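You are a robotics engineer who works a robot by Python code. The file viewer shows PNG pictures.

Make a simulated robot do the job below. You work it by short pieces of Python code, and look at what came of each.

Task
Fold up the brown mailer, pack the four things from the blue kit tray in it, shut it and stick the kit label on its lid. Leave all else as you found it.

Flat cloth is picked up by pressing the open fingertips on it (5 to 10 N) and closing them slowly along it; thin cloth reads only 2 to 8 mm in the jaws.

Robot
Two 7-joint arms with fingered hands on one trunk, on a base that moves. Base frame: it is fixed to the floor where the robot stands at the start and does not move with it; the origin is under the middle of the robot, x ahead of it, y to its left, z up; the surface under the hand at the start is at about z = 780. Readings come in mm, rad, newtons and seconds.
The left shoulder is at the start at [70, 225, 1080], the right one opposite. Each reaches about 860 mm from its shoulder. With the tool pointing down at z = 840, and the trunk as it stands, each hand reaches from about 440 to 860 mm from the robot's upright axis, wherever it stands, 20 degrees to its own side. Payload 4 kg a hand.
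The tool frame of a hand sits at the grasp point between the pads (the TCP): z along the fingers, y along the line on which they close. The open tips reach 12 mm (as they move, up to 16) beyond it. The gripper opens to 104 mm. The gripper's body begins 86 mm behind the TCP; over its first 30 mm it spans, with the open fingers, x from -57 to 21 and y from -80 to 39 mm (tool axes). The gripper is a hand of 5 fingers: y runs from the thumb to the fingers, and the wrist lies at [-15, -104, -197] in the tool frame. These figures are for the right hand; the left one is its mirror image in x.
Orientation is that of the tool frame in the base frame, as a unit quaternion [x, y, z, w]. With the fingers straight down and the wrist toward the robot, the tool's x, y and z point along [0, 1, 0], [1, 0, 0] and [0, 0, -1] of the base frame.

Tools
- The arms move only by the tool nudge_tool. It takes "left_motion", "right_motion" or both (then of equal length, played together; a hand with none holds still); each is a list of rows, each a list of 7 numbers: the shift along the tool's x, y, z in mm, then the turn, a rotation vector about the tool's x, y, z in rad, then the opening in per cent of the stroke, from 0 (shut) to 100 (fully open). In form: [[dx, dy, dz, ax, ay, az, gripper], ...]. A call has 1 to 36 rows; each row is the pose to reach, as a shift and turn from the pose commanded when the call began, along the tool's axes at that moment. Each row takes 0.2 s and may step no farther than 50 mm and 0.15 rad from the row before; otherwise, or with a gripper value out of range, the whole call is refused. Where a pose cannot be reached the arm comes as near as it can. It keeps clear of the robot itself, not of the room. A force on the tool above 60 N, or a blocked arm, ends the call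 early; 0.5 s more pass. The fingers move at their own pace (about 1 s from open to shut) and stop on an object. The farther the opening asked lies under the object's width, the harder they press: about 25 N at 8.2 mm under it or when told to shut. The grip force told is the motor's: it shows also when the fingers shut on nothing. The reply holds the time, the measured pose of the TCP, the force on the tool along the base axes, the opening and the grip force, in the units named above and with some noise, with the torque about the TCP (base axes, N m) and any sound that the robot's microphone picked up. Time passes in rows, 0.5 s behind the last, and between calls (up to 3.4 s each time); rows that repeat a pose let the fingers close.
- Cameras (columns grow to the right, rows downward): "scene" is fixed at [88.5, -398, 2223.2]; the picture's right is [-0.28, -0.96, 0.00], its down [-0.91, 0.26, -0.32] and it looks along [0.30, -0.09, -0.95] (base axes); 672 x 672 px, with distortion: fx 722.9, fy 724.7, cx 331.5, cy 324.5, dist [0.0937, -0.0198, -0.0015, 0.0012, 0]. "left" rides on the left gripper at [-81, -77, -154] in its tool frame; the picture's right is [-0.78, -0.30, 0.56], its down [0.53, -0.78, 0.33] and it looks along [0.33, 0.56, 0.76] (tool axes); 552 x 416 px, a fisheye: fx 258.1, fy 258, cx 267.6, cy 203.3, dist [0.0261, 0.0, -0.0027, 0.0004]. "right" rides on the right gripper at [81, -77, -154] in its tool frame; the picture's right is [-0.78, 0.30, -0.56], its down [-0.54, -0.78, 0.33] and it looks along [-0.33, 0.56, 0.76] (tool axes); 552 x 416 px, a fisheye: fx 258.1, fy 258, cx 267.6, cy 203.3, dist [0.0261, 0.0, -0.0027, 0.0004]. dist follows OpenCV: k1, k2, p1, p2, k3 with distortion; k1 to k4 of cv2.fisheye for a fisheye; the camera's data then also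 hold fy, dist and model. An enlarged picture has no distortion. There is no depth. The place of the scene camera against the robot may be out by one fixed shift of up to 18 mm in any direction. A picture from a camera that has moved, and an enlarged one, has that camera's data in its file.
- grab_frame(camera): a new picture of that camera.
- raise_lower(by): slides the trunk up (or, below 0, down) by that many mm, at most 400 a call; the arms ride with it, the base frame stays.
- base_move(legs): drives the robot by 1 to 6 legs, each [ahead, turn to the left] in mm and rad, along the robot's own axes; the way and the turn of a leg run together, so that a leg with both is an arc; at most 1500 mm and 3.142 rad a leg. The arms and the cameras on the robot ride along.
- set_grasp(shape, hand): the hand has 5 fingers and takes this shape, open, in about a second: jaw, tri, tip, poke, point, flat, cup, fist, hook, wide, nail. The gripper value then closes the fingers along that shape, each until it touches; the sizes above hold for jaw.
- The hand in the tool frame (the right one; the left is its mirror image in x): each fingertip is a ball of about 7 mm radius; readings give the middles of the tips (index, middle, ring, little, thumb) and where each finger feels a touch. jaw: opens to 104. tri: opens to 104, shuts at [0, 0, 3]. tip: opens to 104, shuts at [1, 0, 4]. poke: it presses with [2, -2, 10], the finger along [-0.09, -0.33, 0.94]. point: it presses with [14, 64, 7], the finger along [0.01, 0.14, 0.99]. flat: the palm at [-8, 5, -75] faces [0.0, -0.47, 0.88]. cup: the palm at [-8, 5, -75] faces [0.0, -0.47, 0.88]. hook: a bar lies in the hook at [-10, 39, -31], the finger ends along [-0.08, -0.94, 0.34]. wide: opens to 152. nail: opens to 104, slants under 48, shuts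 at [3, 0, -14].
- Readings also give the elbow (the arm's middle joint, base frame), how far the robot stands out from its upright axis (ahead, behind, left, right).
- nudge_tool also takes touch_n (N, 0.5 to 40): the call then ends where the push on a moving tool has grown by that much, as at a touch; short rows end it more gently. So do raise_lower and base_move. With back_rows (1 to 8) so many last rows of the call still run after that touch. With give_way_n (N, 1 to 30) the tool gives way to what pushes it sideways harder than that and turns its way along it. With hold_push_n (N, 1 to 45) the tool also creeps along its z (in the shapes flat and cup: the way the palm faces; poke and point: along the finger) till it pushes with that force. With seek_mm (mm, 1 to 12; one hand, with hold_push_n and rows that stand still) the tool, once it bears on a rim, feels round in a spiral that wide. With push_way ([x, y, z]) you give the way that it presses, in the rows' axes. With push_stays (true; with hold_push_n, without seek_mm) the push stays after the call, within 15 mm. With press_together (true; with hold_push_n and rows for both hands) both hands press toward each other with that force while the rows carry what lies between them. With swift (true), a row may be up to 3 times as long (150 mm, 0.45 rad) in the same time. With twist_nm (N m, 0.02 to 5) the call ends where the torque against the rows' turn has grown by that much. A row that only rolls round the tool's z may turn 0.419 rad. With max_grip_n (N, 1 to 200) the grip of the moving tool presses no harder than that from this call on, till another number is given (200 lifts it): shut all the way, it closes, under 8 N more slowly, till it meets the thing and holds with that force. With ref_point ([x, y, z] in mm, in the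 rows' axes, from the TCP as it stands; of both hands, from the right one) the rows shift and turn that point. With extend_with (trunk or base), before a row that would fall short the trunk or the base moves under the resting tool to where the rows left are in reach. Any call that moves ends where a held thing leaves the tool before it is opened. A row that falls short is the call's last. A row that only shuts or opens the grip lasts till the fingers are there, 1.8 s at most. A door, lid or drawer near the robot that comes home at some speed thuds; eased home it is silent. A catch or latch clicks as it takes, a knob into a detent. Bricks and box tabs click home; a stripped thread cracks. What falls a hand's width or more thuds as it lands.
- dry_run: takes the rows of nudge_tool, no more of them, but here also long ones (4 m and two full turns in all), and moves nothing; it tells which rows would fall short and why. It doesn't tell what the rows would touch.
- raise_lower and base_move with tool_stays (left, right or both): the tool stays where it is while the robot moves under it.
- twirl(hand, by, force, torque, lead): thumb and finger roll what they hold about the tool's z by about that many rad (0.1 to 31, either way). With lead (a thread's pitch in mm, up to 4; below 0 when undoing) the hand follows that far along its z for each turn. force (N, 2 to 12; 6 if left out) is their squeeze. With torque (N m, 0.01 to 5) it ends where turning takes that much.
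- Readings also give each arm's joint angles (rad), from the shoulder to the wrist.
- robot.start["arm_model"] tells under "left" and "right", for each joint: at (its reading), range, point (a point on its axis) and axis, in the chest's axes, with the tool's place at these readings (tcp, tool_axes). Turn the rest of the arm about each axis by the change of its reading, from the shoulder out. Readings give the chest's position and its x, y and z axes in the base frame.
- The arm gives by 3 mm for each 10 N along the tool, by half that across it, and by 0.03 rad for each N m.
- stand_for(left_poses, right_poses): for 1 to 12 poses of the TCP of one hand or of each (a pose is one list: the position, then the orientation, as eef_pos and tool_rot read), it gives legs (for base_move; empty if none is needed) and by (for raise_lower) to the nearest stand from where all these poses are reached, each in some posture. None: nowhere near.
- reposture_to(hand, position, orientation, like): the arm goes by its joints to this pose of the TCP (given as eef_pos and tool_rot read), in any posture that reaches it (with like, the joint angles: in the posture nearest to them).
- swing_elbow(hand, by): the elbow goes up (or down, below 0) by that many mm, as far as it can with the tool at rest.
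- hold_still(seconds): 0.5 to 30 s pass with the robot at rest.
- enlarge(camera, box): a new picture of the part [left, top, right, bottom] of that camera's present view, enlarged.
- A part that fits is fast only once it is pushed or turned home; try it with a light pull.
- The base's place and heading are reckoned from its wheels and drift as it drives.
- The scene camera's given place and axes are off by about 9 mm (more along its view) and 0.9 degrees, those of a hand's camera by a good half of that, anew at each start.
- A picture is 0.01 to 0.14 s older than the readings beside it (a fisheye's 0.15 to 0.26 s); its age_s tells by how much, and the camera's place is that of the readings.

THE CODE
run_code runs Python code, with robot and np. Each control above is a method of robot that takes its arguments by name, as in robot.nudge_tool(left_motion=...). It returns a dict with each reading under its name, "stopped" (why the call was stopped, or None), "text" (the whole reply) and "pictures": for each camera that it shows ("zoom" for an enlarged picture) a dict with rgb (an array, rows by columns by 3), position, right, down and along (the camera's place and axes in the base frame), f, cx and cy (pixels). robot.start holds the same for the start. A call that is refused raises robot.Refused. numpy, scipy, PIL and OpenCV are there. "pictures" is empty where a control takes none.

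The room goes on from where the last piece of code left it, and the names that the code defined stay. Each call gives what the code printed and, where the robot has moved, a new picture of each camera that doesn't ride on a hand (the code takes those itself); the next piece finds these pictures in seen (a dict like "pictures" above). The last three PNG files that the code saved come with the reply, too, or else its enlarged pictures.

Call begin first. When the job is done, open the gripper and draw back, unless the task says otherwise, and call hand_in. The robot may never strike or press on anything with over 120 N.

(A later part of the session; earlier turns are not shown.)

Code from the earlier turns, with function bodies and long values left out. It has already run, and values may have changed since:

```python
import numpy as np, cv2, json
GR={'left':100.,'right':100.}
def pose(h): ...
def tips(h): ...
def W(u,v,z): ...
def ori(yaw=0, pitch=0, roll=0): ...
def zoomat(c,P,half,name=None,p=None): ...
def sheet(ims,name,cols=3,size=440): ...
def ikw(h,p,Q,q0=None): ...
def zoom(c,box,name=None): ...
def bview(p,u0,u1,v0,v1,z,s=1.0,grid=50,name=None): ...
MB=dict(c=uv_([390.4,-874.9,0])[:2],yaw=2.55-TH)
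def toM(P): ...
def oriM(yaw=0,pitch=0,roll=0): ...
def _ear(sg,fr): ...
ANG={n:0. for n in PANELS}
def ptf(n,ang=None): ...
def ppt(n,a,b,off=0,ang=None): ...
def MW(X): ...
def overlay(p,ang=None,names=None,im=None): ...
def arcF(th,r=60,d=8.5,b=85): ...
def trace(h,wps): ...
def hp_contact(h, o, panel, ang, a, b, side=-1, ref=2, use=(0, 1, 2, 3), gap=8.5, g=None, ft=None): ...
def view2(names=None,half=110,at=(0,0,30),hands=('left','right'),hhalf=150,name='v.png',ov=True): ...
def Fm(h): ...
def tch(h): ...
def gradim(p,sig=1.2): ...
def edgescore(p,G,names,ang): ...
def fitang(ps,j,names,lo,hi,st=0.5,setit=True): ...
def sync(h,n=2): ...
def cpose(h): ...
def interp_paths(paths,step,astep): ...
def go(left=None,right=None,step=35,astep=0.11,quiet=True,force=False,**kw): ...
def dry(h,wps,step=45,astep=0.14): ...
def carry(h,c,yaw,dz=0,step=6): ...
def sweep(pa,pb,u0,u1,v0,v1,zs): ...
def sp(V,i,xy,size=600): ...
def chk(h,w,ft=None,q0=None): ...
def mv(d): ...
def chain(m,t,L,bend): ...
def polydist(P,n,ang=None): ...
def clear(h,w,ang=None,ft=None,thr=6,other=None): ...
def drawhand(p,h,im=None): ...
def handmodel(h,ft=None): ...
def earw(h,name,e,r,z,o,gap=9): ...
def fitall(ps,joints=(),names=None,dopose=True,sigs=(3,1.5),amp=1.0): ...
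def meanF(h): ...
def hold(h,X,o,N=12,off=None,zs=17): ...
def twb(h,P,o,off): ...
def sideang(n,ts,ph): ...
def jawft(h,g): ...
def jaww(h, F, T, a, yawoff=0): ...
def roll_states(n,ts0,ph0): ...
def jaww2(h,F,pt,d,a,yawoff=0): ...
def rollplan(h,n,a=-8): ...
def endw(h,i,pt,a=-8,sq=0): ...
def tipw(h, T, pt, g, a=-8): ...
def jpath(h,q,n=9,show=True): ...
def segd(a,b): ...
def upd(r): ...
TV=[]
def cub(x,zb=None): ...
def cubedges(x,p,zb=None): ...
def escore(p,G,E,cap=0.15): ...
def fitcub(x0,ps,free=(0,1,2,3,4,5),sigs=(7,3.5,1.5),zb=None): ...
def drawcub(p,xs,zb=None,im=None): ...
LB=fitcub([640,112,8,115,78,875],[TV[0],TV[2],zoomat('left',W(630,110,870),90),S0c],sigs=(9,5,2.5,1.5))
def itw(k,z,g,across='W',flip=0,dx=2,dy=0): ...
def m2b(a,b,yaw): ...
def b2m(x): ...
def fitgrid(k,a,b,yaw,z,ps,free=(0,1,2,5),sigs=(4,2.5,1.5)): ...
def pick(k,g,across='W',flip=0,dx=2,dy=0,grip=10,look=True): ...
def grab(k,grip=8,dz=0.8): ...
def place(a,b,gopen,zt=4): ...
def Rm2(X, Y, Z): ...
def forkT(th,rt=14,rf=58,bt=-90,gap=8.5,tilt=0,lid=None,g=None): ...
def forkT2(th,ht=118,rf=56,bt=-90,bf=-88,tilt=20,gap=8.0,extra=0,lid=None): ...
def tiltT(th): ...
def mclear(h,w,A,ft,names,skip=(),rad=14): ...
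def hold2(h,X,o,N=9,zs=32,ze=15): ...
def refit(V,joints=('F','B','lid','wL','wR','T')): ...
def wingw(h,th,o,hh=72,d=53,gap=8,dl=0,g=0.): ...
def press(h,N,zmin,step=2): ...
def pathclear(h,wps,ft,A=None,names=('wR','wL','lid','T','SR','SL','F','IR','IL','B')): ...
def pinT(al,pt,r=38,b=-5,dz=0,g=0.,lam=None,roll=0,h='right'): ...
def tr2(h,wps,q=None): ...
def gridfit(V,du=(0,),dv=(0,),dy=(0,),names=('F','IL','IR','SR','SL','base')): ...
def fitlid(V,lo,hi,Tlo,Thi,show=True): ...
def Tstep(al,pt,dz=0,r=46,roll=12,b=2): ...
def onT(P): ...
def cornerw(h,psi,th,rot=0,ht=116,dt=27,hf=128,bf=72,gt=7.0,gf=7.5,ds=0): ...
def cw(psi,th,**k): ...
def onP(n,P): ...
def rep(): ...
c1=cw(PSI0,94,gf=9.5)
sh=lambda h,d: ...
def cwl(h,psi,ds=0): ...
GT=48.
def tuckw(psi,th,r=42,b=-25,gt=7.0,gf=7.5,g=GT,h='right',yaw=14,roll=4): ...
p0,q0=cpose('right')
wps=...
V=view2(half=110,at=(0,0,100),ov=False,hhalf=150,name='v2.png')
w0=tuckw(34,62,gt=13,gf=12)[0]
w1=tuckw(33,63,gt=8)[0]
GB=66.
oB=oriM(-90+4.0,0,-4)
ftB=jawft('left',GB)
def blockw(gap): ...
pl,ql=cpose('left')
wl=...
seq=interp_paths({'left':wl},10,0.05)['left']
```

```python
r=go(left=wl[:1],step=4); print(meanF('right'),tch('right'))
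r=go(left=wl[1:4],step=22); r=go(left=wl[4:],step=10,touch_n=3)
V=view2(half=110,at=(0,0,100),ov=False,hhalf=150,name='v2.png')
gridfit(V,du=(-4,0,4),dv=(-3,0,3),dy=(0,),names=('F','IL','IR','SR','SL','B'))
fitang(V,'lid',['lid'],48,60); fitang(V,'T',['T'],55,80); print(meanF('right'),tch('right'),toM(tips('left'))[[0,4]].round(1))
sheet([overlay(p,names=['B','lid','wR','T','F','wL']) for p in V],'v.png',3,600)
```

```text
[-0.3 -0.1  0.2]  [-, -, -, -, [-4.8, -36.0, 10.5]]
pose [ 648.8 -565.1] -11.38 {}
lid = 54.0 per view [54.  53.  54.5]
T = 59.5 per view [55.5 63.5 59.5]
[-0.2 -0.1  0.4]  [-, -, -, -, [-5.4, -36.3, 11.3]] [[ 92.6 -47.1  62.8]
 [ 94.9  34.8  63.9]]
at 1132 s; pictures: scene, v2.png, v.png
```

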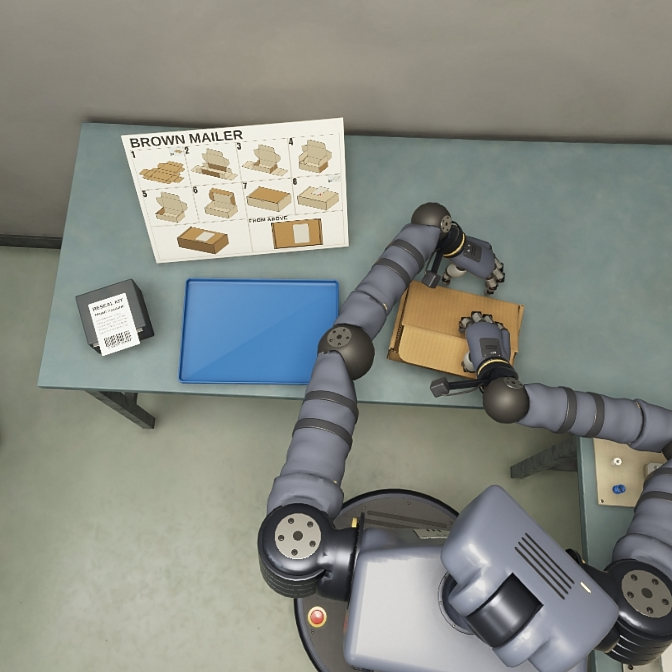

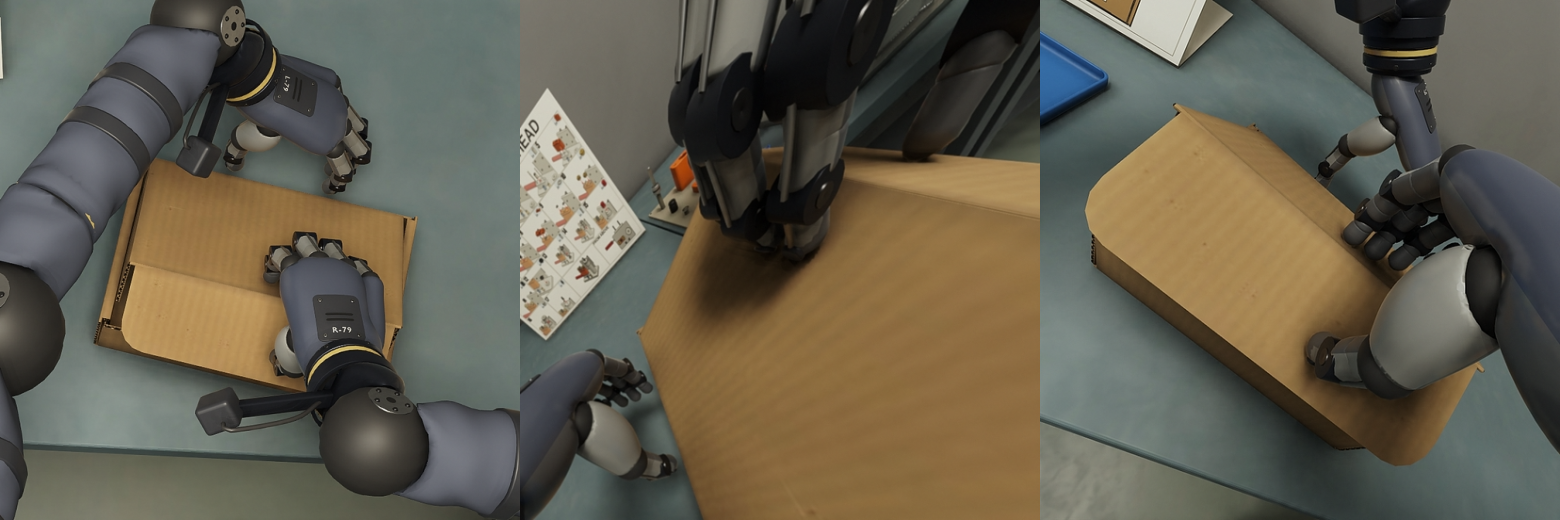

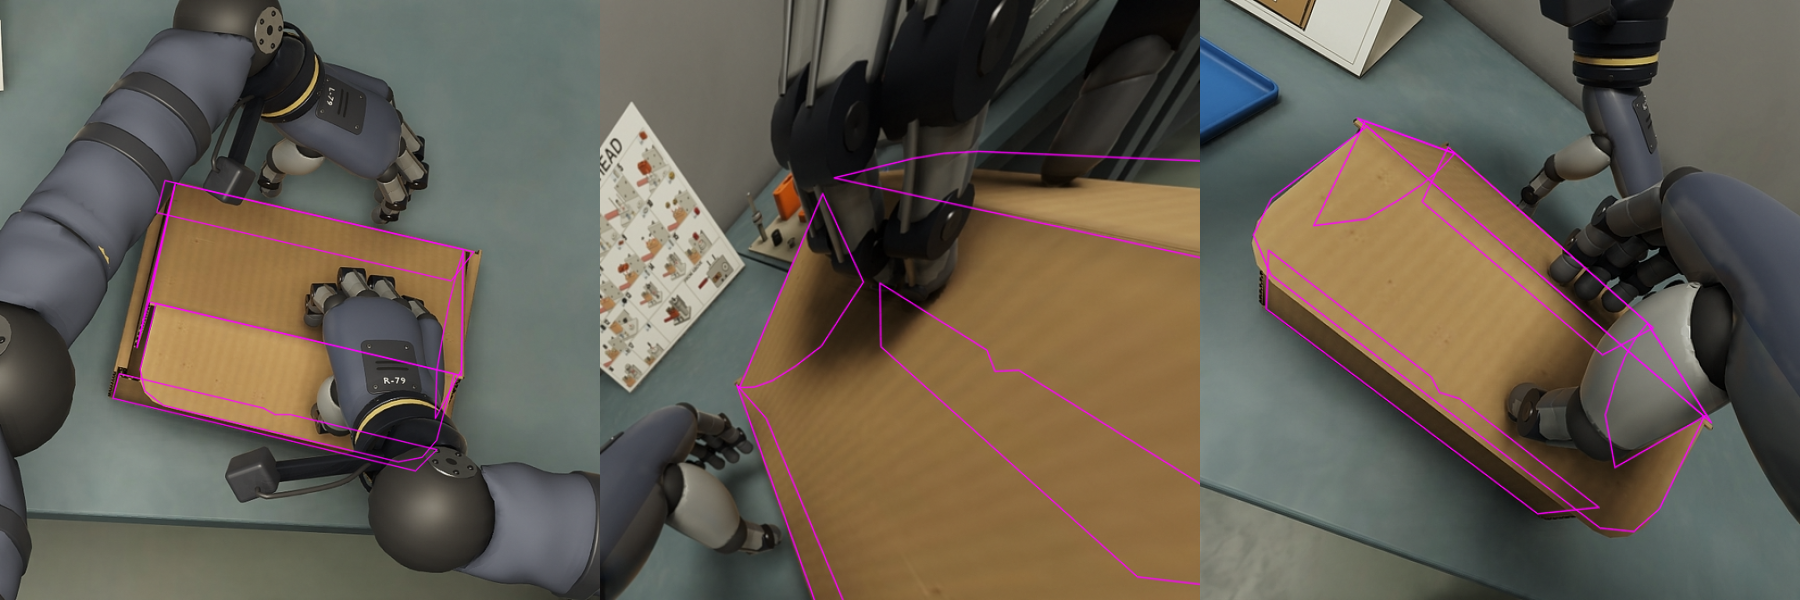

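```python
MB['yaw']=-11.9
oB=oriM(-90+3.0,0,-4)
r=go(left=[blockw(0.5)],step=2); print(toM(tips('left'))[[0,4]].round(1),meanF('left'),tch('left'))
ANG.update(T=65)
r=go(right=[tuckw(p,t,gt=7.5)[0] for p,t in((33,70),(32.5,80),(32,90))],step=3)
print(meanF('right'),meanF('left'),tch('right'),tch('left'))
r=go(right=[tuckw(p,t,gt=7.5)[0] for p,t in((31.5,99),(31,107))],step=3)
print(meanF('right'),meanF('left'),tch('right'),tch('left'))
V=view2(half=110,at=(0,0,100),ov=False,hhalf=130,name='v2.png')
ANG.update(T=103,lid=57)
gridfit(V,du=(-4,0,4),dv=(-3,0,3),dy=(0,),names=('F','IL','IR','SR','SL','B'))
fitang(V,'lid',['lid'],50,65); fitang(V,'T',['T'],85,115); print(onT(toM(tips('right'))[4]),onP('lid',toM(tips('right'))[:3]))
sheet([overlay(p,names=['B','lid','wR','T','F','wL']) for p in V],'v.png',3,600)
```

```text
[[ 84.4 -48.   66.5]
 [ 85.5  36.   66.4]] [ 1.7 -0.4  0.6]  [[-11.4, 43.6, -0.1], -, -, -, -]
[-2.4  0.5  1.4] [ 1.4 -0.8  0.1]  [-, -, -, -, [-4.0, -33.2, 9.8]]  [[-12.0, 42.4, 1.5], -, -, -, -]
[-3.9 -0.6  2.3] [2.  0.8 0.4]  [-, -, -, -, [-3.2, -29.0, 7.4]]  [[-10.8, 40.4, -0.7], -, -, -, -]
pose [ 649.6 -564.9] -11.66 {}
lid = 58.5 per view [59.  54.5 58.5]
T = 99.5 per view [100.  113.5  99. ]
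[ 40.8 -24.8  -4.2] [[114.   -4.5 -10.1]
 [109.1 -21.  -11.5]
 [107.  -37.6 -15.9]]
at 1140 s; pictures: scene, v2.png, v.png
```

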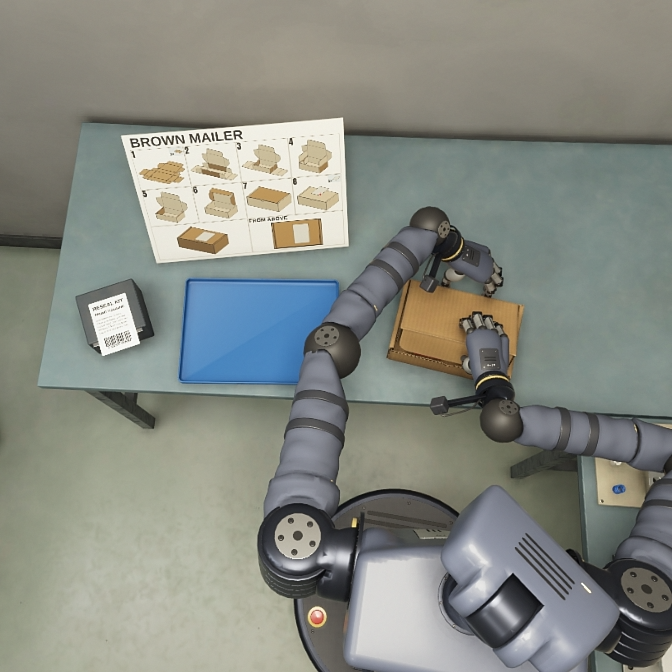

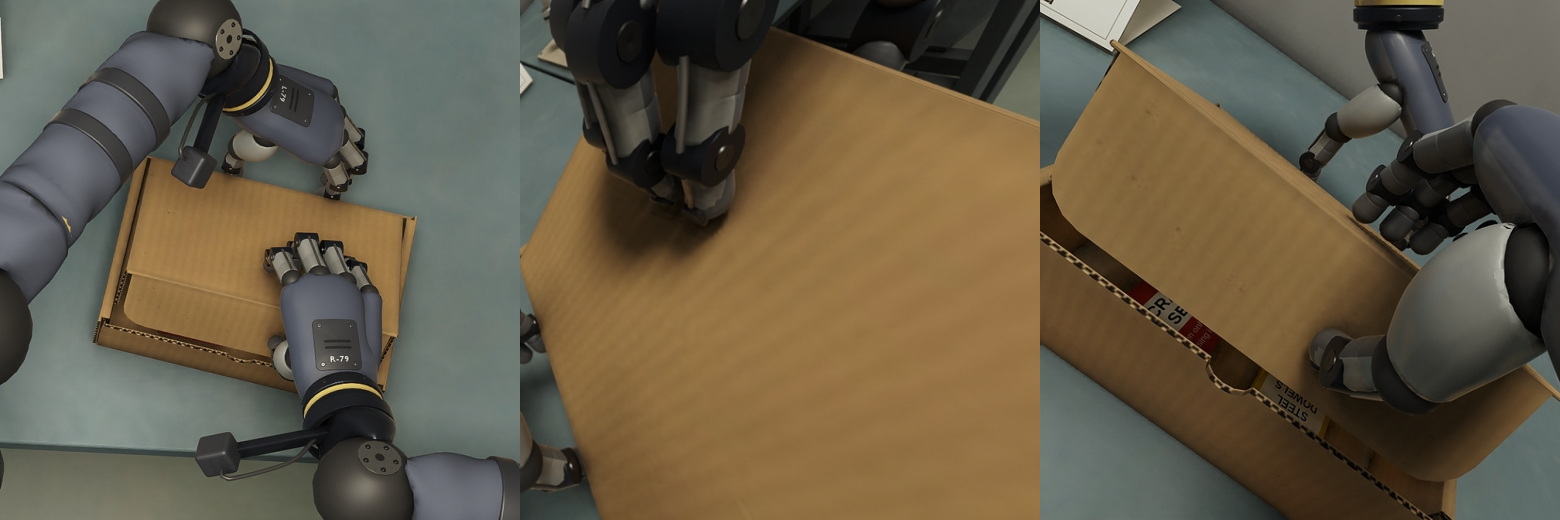

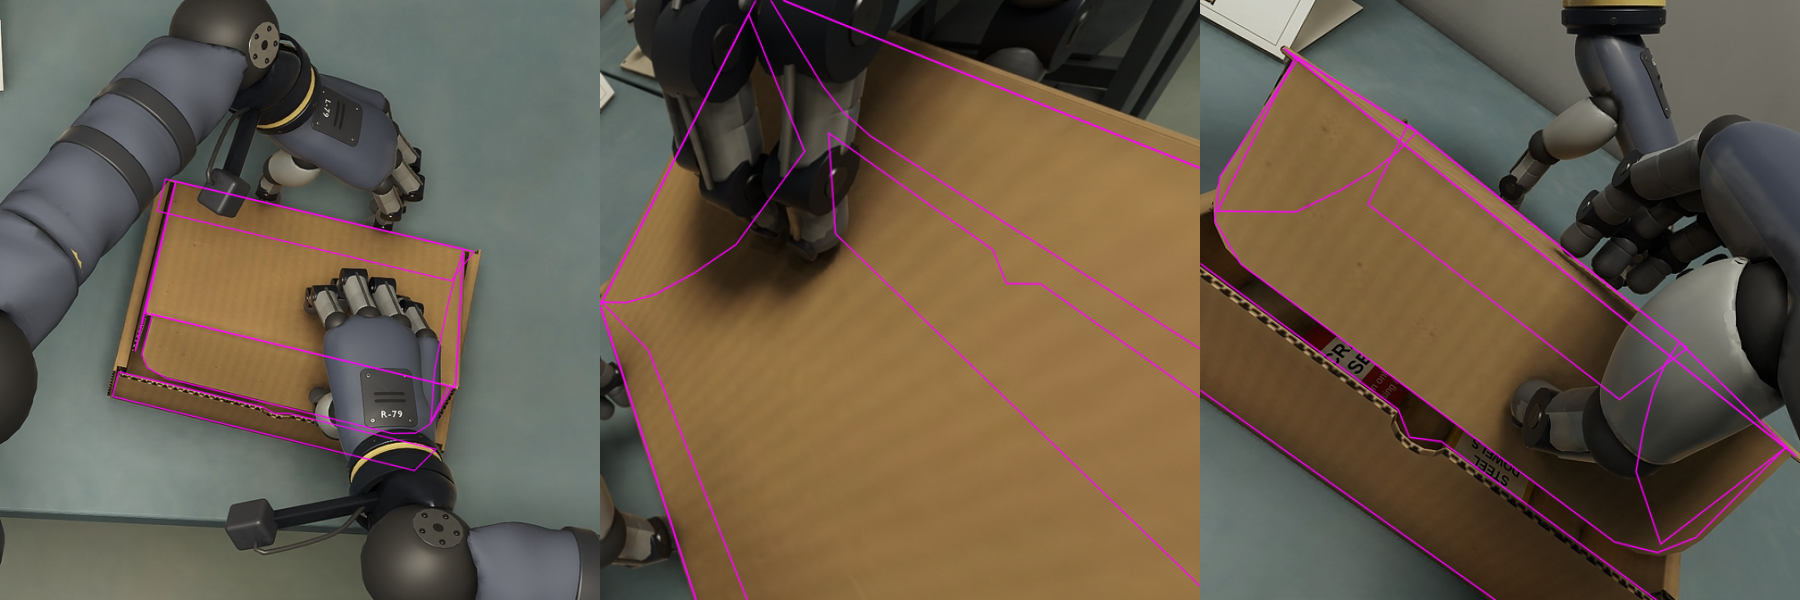

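```python
r=go(right=[tuckw(p,t,gt=7.5)[0] for p,t in((30.5,110),(28,110),(26,110))],step=2,touch_n=4)
print(meanF('right'),meanF('left'),tch('right'),tch('left'))
V=view2(half=70,at=(-60,30,90),ov=False,hhalf=100,hands=('right',),name='v2.png')
ANG.update(T=104,lid=63)
fitang(V,'lid',['lid'],55,68); fitang(V,'T',['T'],95,115); fitang(V,'F',['F'],84,94); print(ppt('T',373,0,-1),ppt('F',-152,20,1))
```

```text
[-3.1 -0.5  2.3] [2.5 0.4 0. ]  [-, -, -, -, [-1.6, -28.3, 5.9]]  [[-11.0, 40.6, -0.2], -, -, -, -]
lid = 63.5 per view [63.5 60.5]
T = 106.0 per view [105.5 106. ]
F = 88.0 per view [88.5 88. ]
[-72.6    0.    73.29] [-79.58  20.    74.99]
at 1143 s; pictures: scene, v2.png
```

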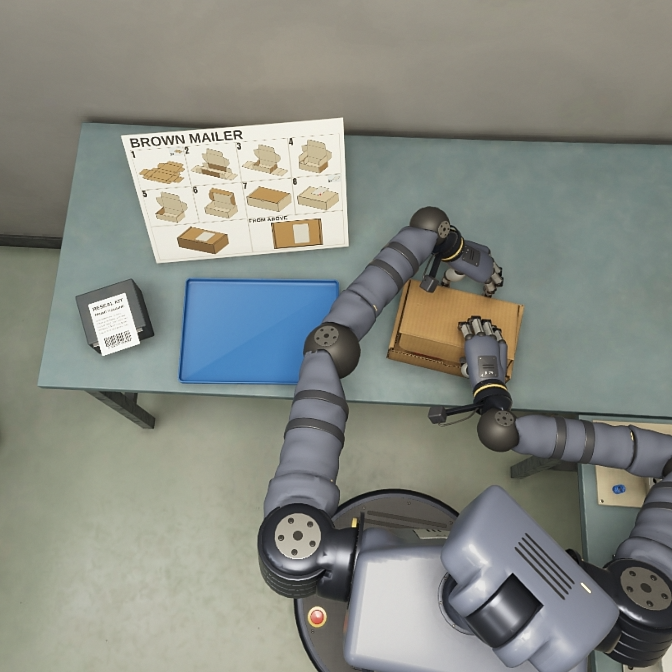

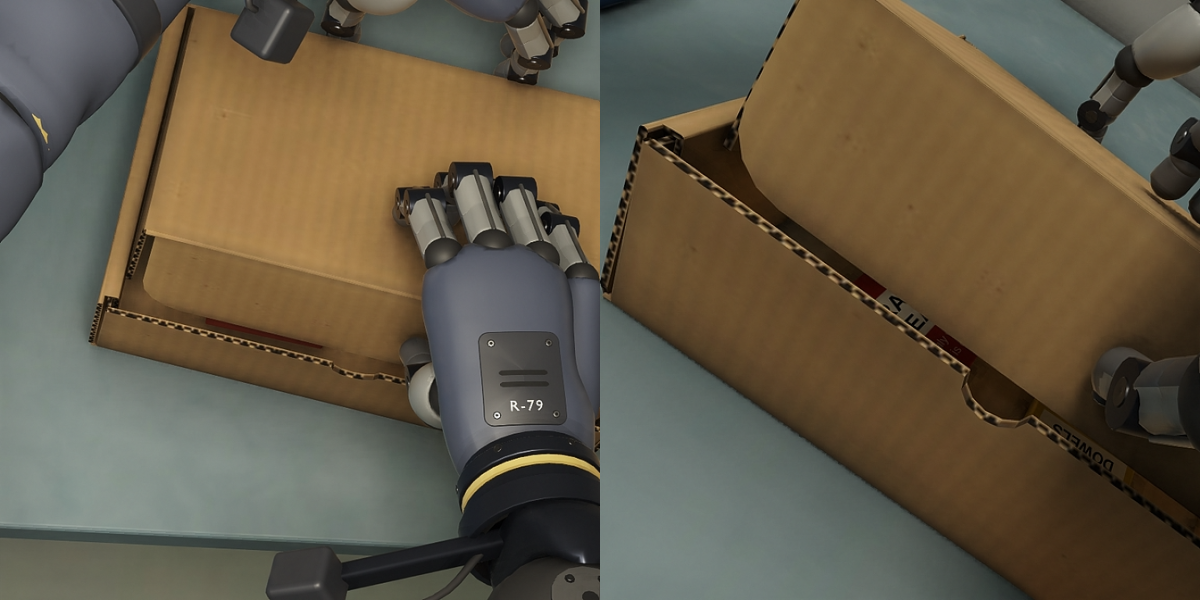

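```python
r=go(right=[tuckw(p,t,gt=7.5)[0] for p,t in((24,109),(22,107),(20.5,106))],step=2,touch_n=4)
print(meanF('right'),meanF('left'),tch('right'),tch('left'),toM(tips('right'))[4])
r=go(right=[tuckw(20.5,t,gt=gt,r=40)[0] for t,gt in((102,7.5),(98,8),(96,12))],step=2)
print(meanF('right'),meanF('left'),tch('right'),tch('left'),toM(tips('right'))[4])
V=view2(half=70,at=(-60,30,90),ov=False,hhalf=100,hands=('right',),name='v2.png')
ANG.update(T=98,lid=68)
fitang(V,'lid',['lid'],60,74); fitang(V,'T',['T'],85,110); fitang(V,'F',['F'],80,94); print(ppt('T',373,0,-1),ppt('F',-152,20,1))
```

```text
[-1.8 -0.4  1.6] [2.5 1.  0.4]  [-, -, -, -, [-1.3, -29.9, 8.3]]  [[-10.7, 41.2, -0.1], -, -, -, -] [-77.22 -23.19  88.97]
[ 0.2 -0.   0.1] [0.4 0.1 0.3]   [[-12.6, 41.8, 1.9], -, -, -, -] [-88.1  -24.46  94.41]
lid = 67.0 per view [68.  66.5]
T = 97.5 per view [ 97.5 105. ]
F = 87.0 per view [88.5 87. ]
[-82.12   0.    66.12] [-80.87  20.    74.95]
at 1149 s; pictures: scene, v2.png
```

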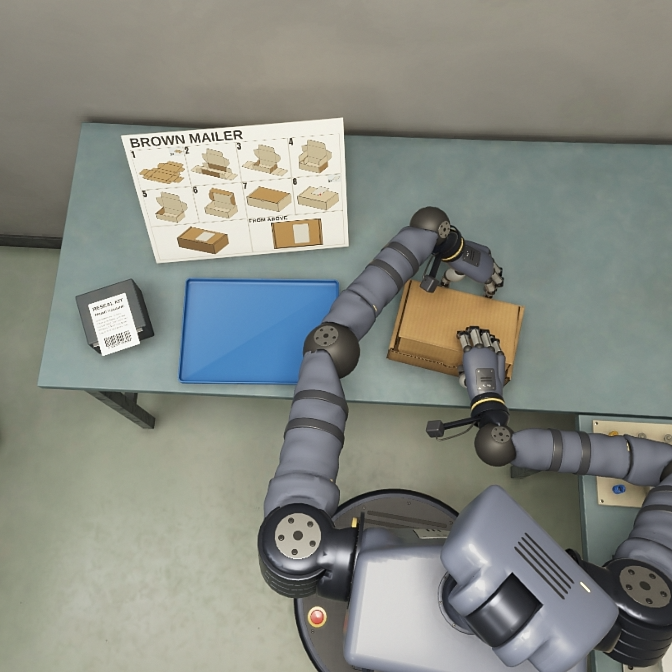

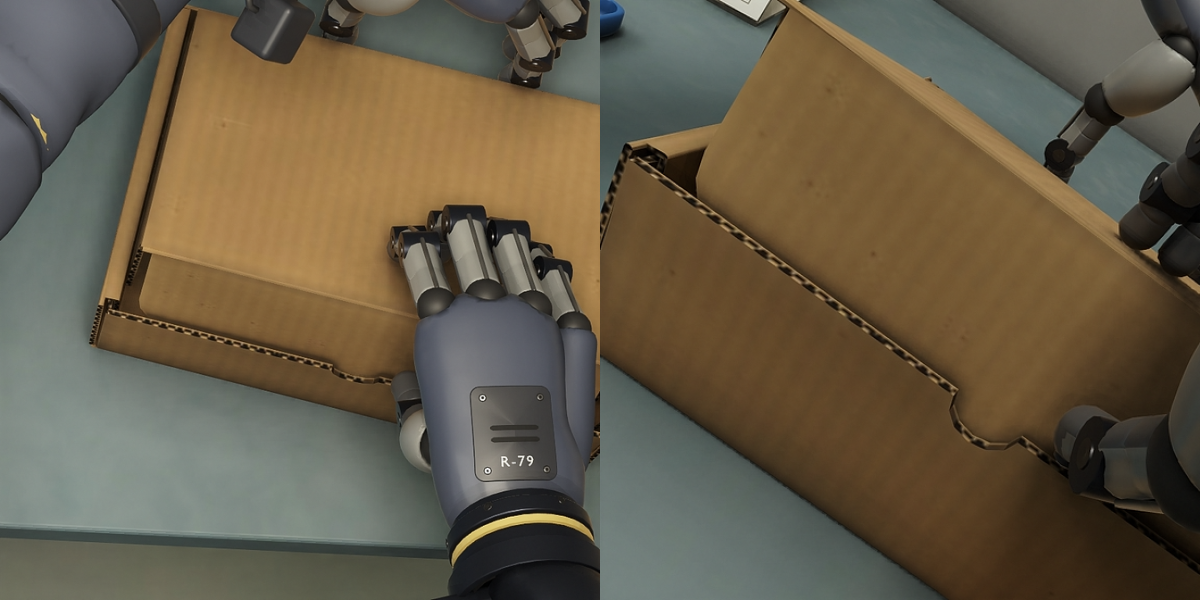

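```python
pl,ql=cpose('left')
wl=[(pl+mv([10,0,0]),ql,GB),(pl+mv([14,10,70]),ql,GB),(MW((80,120,170)),oriM(-85,0,0),GB),(MW((-10,260,140)),oriM(-85,15,0),GB)]
seq=interp_paths({'left':wl},10,0.05)['left']; print([clear('left',w,ft=jawft('left',w[2]),thr=3) for w in seq[::5]])
go(left=wl[:1],step=5); go(left=wl[1:],step=22)
def lidw(psi,hh=126,b=-8,gf=7.5,pt=None,g=100.,yaw=14,roll=4,h='right'):
    A=dict(ANG); A['lid']=180-psi-A['B']; ft=jawft(h,g); o=oriM(yaw,(psi+14 if pt is None else pt),roll)
    return hp_contact(h,o,'lid',{'lid':A['lid']},153+hh,b,side=-1,ref=1,use=(0,1,2),gap=gf+1,g=g,ft=ft),A
w,A=lidw(21.5,gf=14)
p0,q0=cpose('right'); go(right=[(p0+[0,0,8],q0,GT)],step=4)
r=go(right=[w],step=6)
for p in (20,10,0): ww,A=lidw(p); A['T']=90+p/2; print(p,clear('right',ww,ang=A,ft=jawft('right',100),thr=8),ikw('right',ww[0],ww[1])[:2])
for ps in ((21,18,15),(12,9),(6,4)):
    r=go(right=[lidw(p)[0] for p in ps],step=2.5,touch_n=8)
    print(ps,meanF('right'),tch('right'),toM(tips('right'))[:2].round(1).tolist())
    if r['stopped']: break
V=view2(half=90,at=(0,0,75),ov=False,hhalf=130,name='v2.png')
```

```text
[{}, {}, {}, {}, {}, {}, {}, {}]
20 {'lid:i2': 0, 'lid:m2': 0, 'lid:r2': 4} (array([ 0.83,  0.51, -1.69,  2.18, -0.48, -1.5 ,  1.61]), np.float64(0.0005401243126719444))
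10 {'lid:m2': 0, 'lid:i2': 1, 'lid:r2': 4} (array([ 0.84,  0.5 , -1.63,  2.2 , -0.25, -1.51,  1.55]), np.float64(0.00017498898306524913))
0 {'lid:m2': 0, 'lid:i2': 2, 'lid:r2': 3} (array([ 0.87,  0.49, -1.56,  2.18, -0.01, -1.51,  1.5 ]), np.float64(1.389272713674117e-05))
(21, 18, 15) [1.5 1.  2.1]  [[5.6, 54.7, 6.8], [-11.1, 54.9, 7.8], -, -, -] [[-48.2, 7.4, 121.7], [-43.7, -8.1, 119.7]]
(12, 9) [1.1 0.6 1.9]  [[6.0, 50.0, 8.1], -, -, -, -] [[-57.7, 6.0, 106.3], [-49.3, -8.3, 106.5]]
(6, 4) [ 0.2 -0.   1.4]  [[5.3, 45.5, 10.8], -, -, -, -] [[-62.3, 7.5, 93.2], [-47.0, -7.6, 96.6]]
at 1162 s; pictures: scene, v2.png
```

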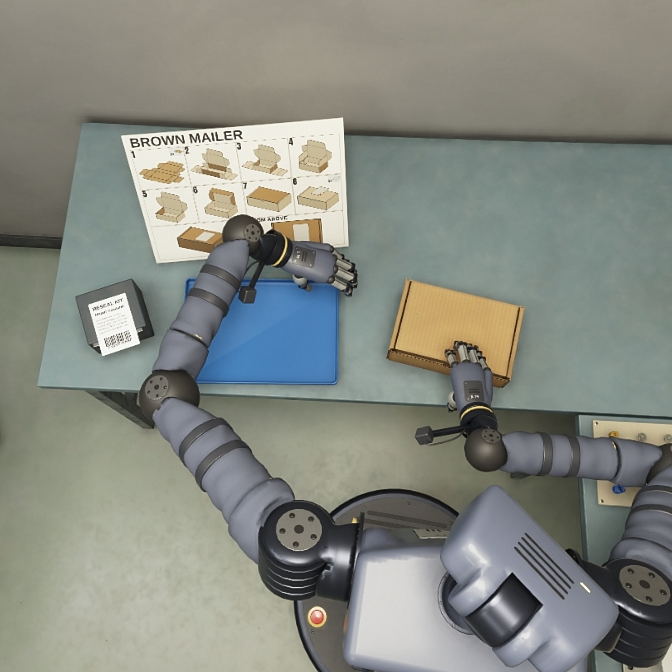

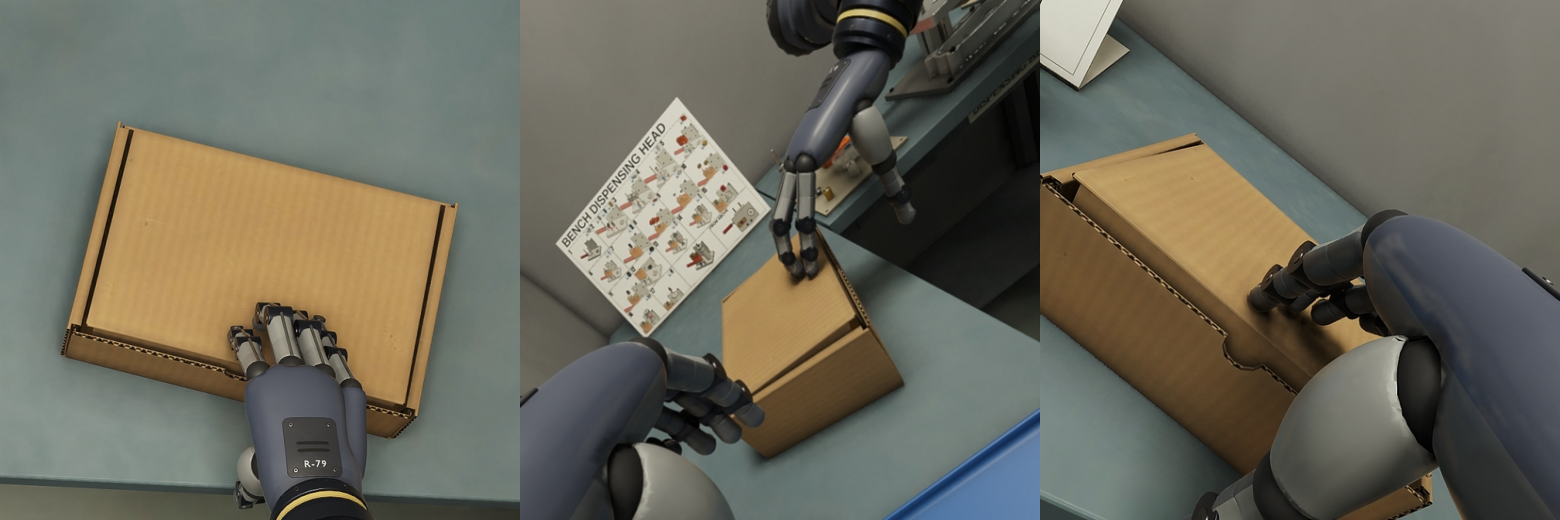

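```python
for p in (2,0.5,-0.7,-1.7):
    r=go(right=[lidw(p,hh=128)[0]],step=1.5,touch_n=8)
    print(p,meanF('right'),tch('right'),toM(tips('right'))[:2].round(1).tolist())
    if r['stopped']: break
V=view2(half=90,at=(0,0,75),ov=False,hhalf=110,name='v2.png')
```

```text
2 [0.2 0.3 1.9]  [-, [-15.5, 61.7, 10.1], -, -, -] [[-56.7, 7.5, 94.2], [-50.4, -8.9, 93.6]]
0.5 [ 0.5 -0.1  1.3]  [-, [-14.1, 61.3, 11.0], -, -, -] [[-56.2, 7.0, 89.7], [-50.6, -9.3, 88.5]]
-0.7 [0.3 0.3 1.2]  [-, [-15.7, 60.5, 12.2], -, -, -] [[-57.2, 8.6, 87.0], [-52.5, -7.2, 85.2]]
-1.7 [-0.1  0.2 -0.1]  [[-56.9, 7.1, 85.2], [-51.2, -8.5, 83.1]]
at 1169 s; pictures: scene, v2.png
```

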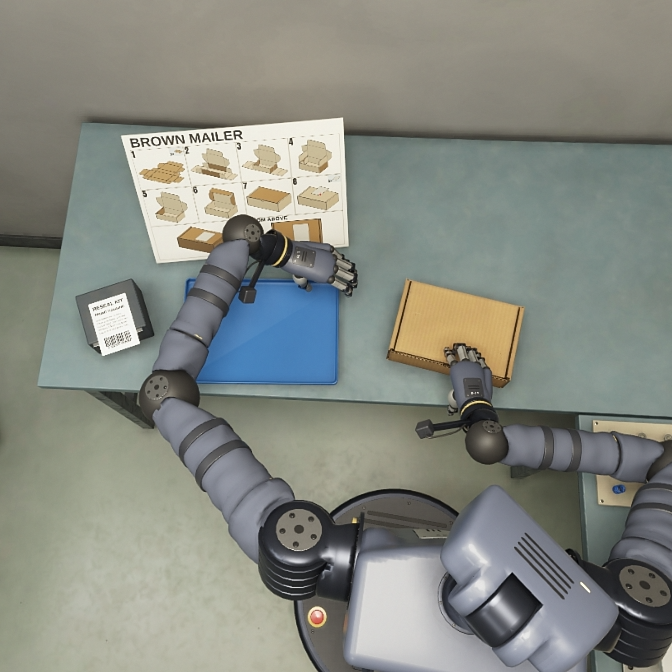

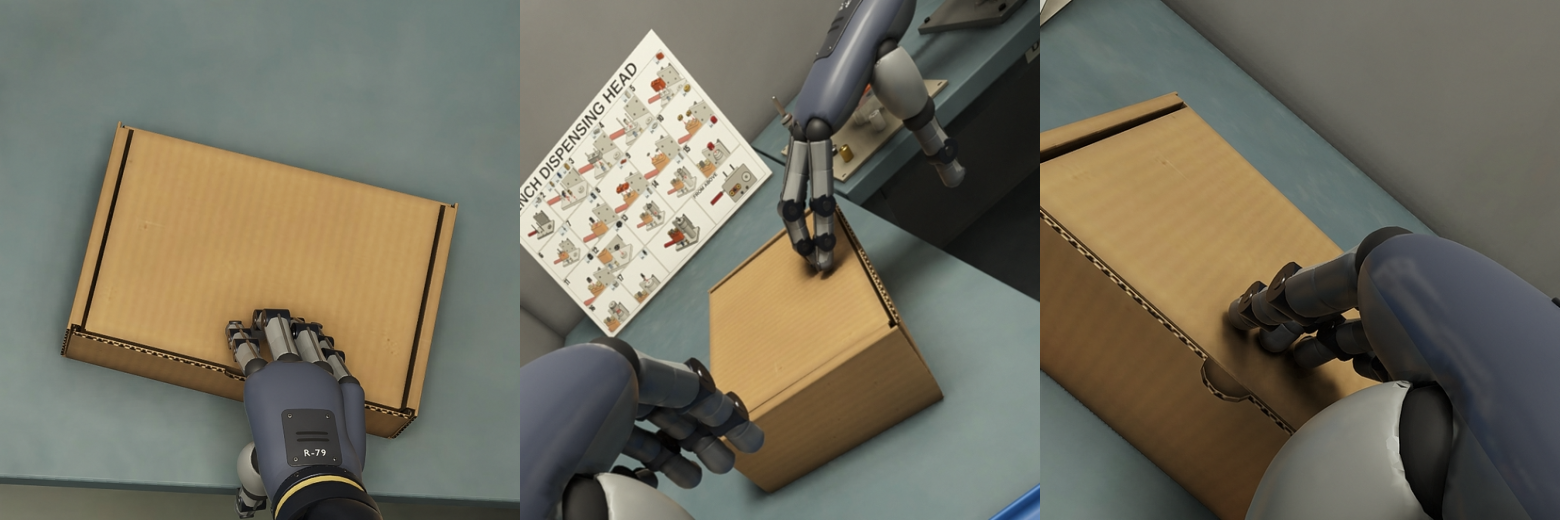

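```python
p0,q0=cpose('right')
for dz in (1.5,3,4.5,6,7.5):
    r=go(right=[(p0-[0,0,dz],q0,100.)],step=1.5); F=meanF('right')
    print(dz,F,tch('right'),toM(tips('right'))[:2].round(1).tolist())
    if F[2]>3.5: break
Va=view2(half=90,at=(0,0,75),ov=False,hhalf=110,name='v1.png')
p1,q1=cpose('right'); go(right=[(p1+[0,0,12],q1,100.)],step=3)
go(right=[(MW((-110,-120,150)),oriM(45,25,0),100.)],step=20)
upd(robot.hold_still(seconds=5))
V=view2(half=90,at=(0,0,75),ov=False,hhalf=130,name='v2.png')
```

```text
1.5 [-0.2  0.1  1.8]  [-, [-15.0, 63.4, 12.4], -, -, -] [[-58.0, 6.9, 82.8], [-51.3, -8.9, 80.3]]
3 [-0.5 -0.2  3.5]  [-, [-15.4, 62.3, 10.6], -, -, -] [[-56.6, 8.6, 82.2], [-50.6, -8.1, 80.0]]
4.5 [-0.8 -0.4  5.2]  [-, [-15.3, 61.3, 11.2], -, -, -] [[-56.9, 7.2, 82.0], [-51.2, -8.3, 81.1]]
at 1182 s; pictures: scene, v1.png, v2.png
```

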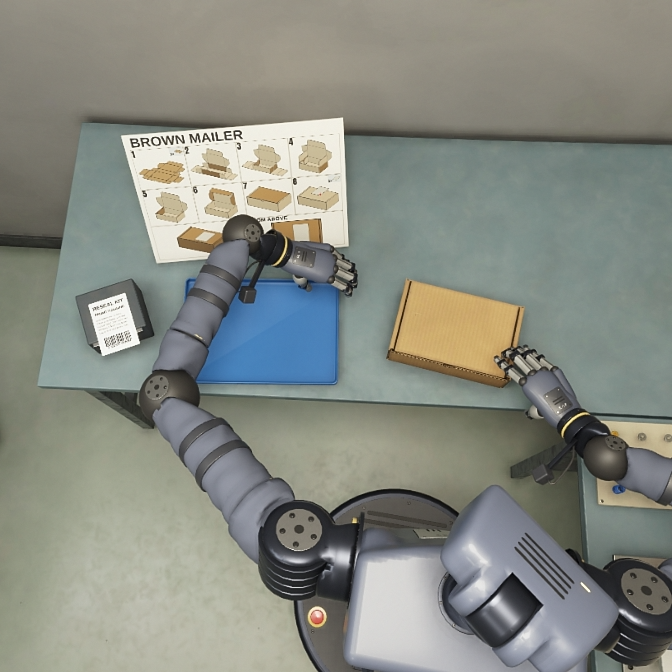

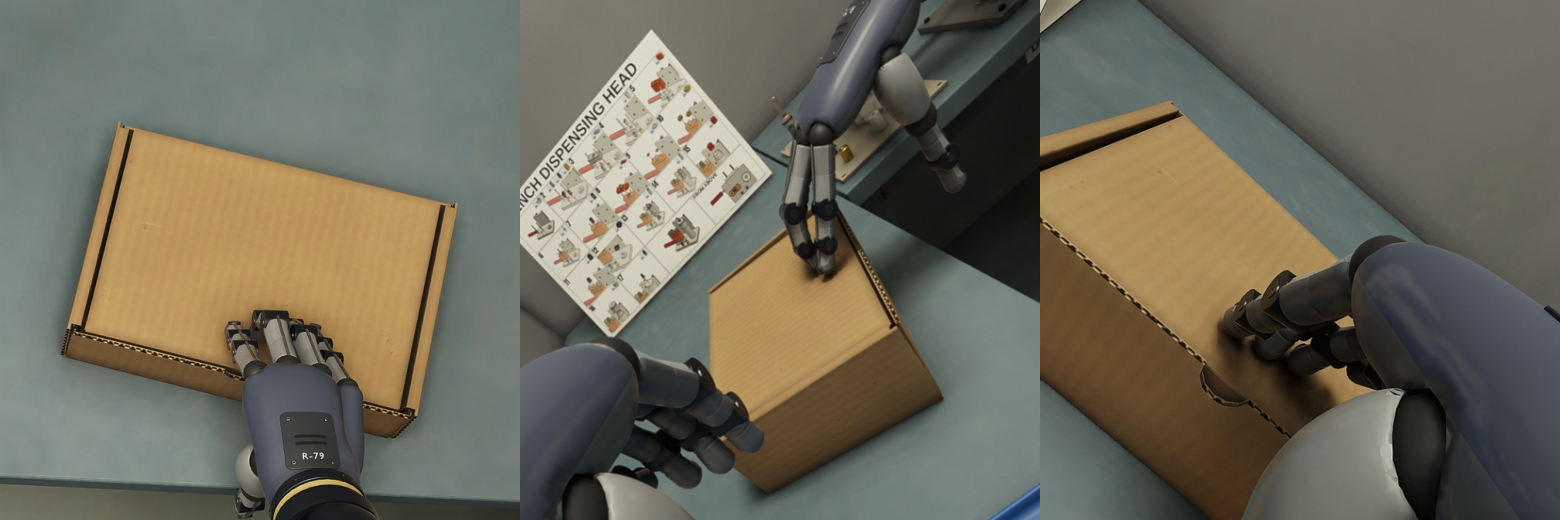

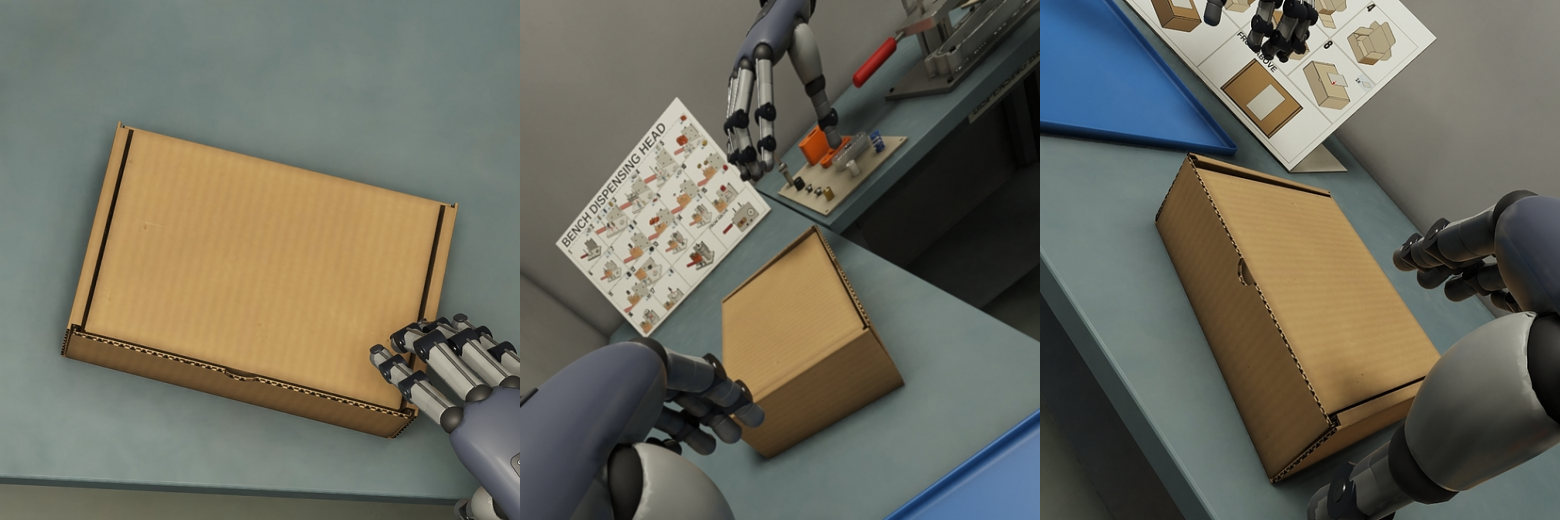

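```python
ANG.update(lid=89.5,T=90,wL=88,wR=88,F=88.5)
fitall(V,joints=('F','lid'),names=['F','lid','SL','SR','IL','IR'],sigs=(2,1.5),amp=0.5)
C=zoom('scene',[262,205,332,260],'card.png')
wl=[(W(600,-150,950),ori(-30,15,0),66.),(W(520,110,940),ori(10,25,0),66.)]
tr2('left',wl)
go(left=wl,step=30)
upd(robot.hold_still(seconds=0.5))
La=zoomat('left',W(620,125,850),70,'la.png')
```

```text
pose [ 646.4 -565.2] -12.09 {'F': 89.7, 'lid': 90.6}
  [-132.  396.  170.] [ 0.61  1.81 -1.07  2.07  1.91 -0.2  -0.42] 0.001 [ 219.   37. 1258.] [ 476.  -61. 1113.]
  [-265.  634.  160.] [ 1.48  2.16 -1.94  1.82  2.27 -0.06 -0.78] 0.0 [  74.   13. 1209.] [ 342.   94. 1075.]
at 1187 s; pictures: scene, card.png, la.png
```

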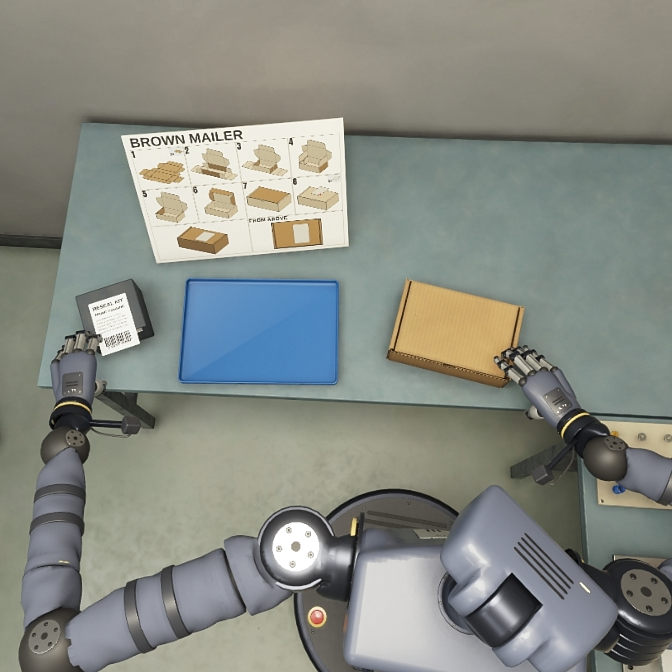

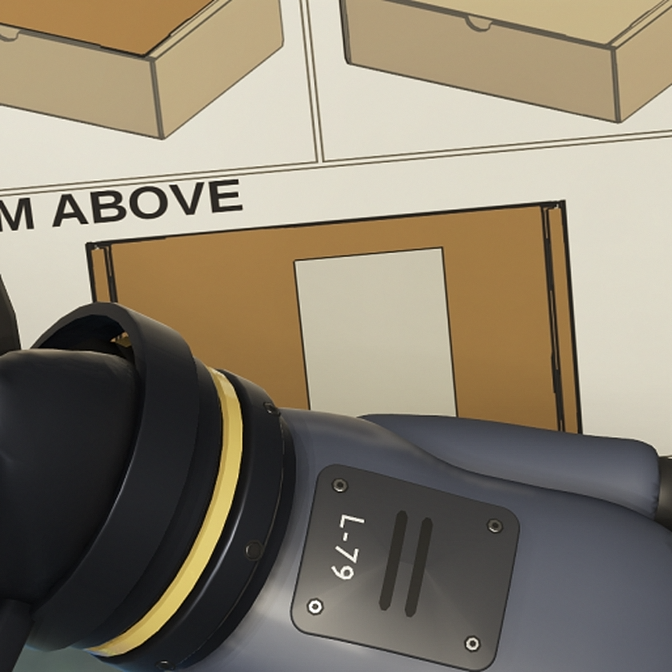

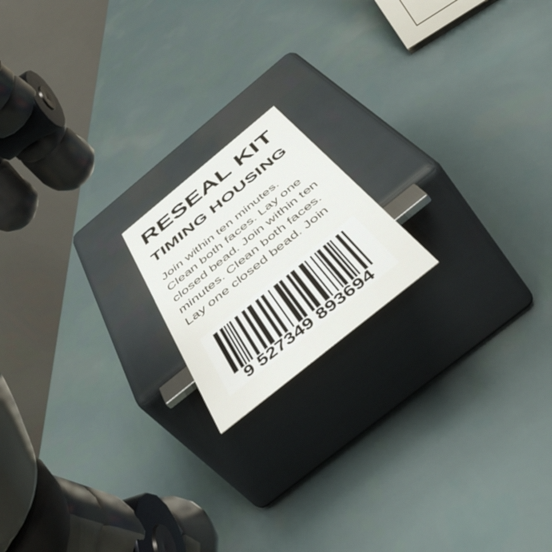

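```python
C=zoom('scene',[262,205,332,260],'card.png')
Sa=zoomat('scene',W(620,125,850),48,'sa.png')
LB=fitcub(LB,[La,Sa,TV[0],TV[2]],sigs=(3,1.5)); print(LB.round(1))
bv=bview(La,530,730,25,225,LB[5],s=3,grid=20,name='bv.png')
```

```text
[623.5 126.6  22.5 114.8  77.  855. ]
at 1187 s; pictures: card.png, sa.png, bv.png
```

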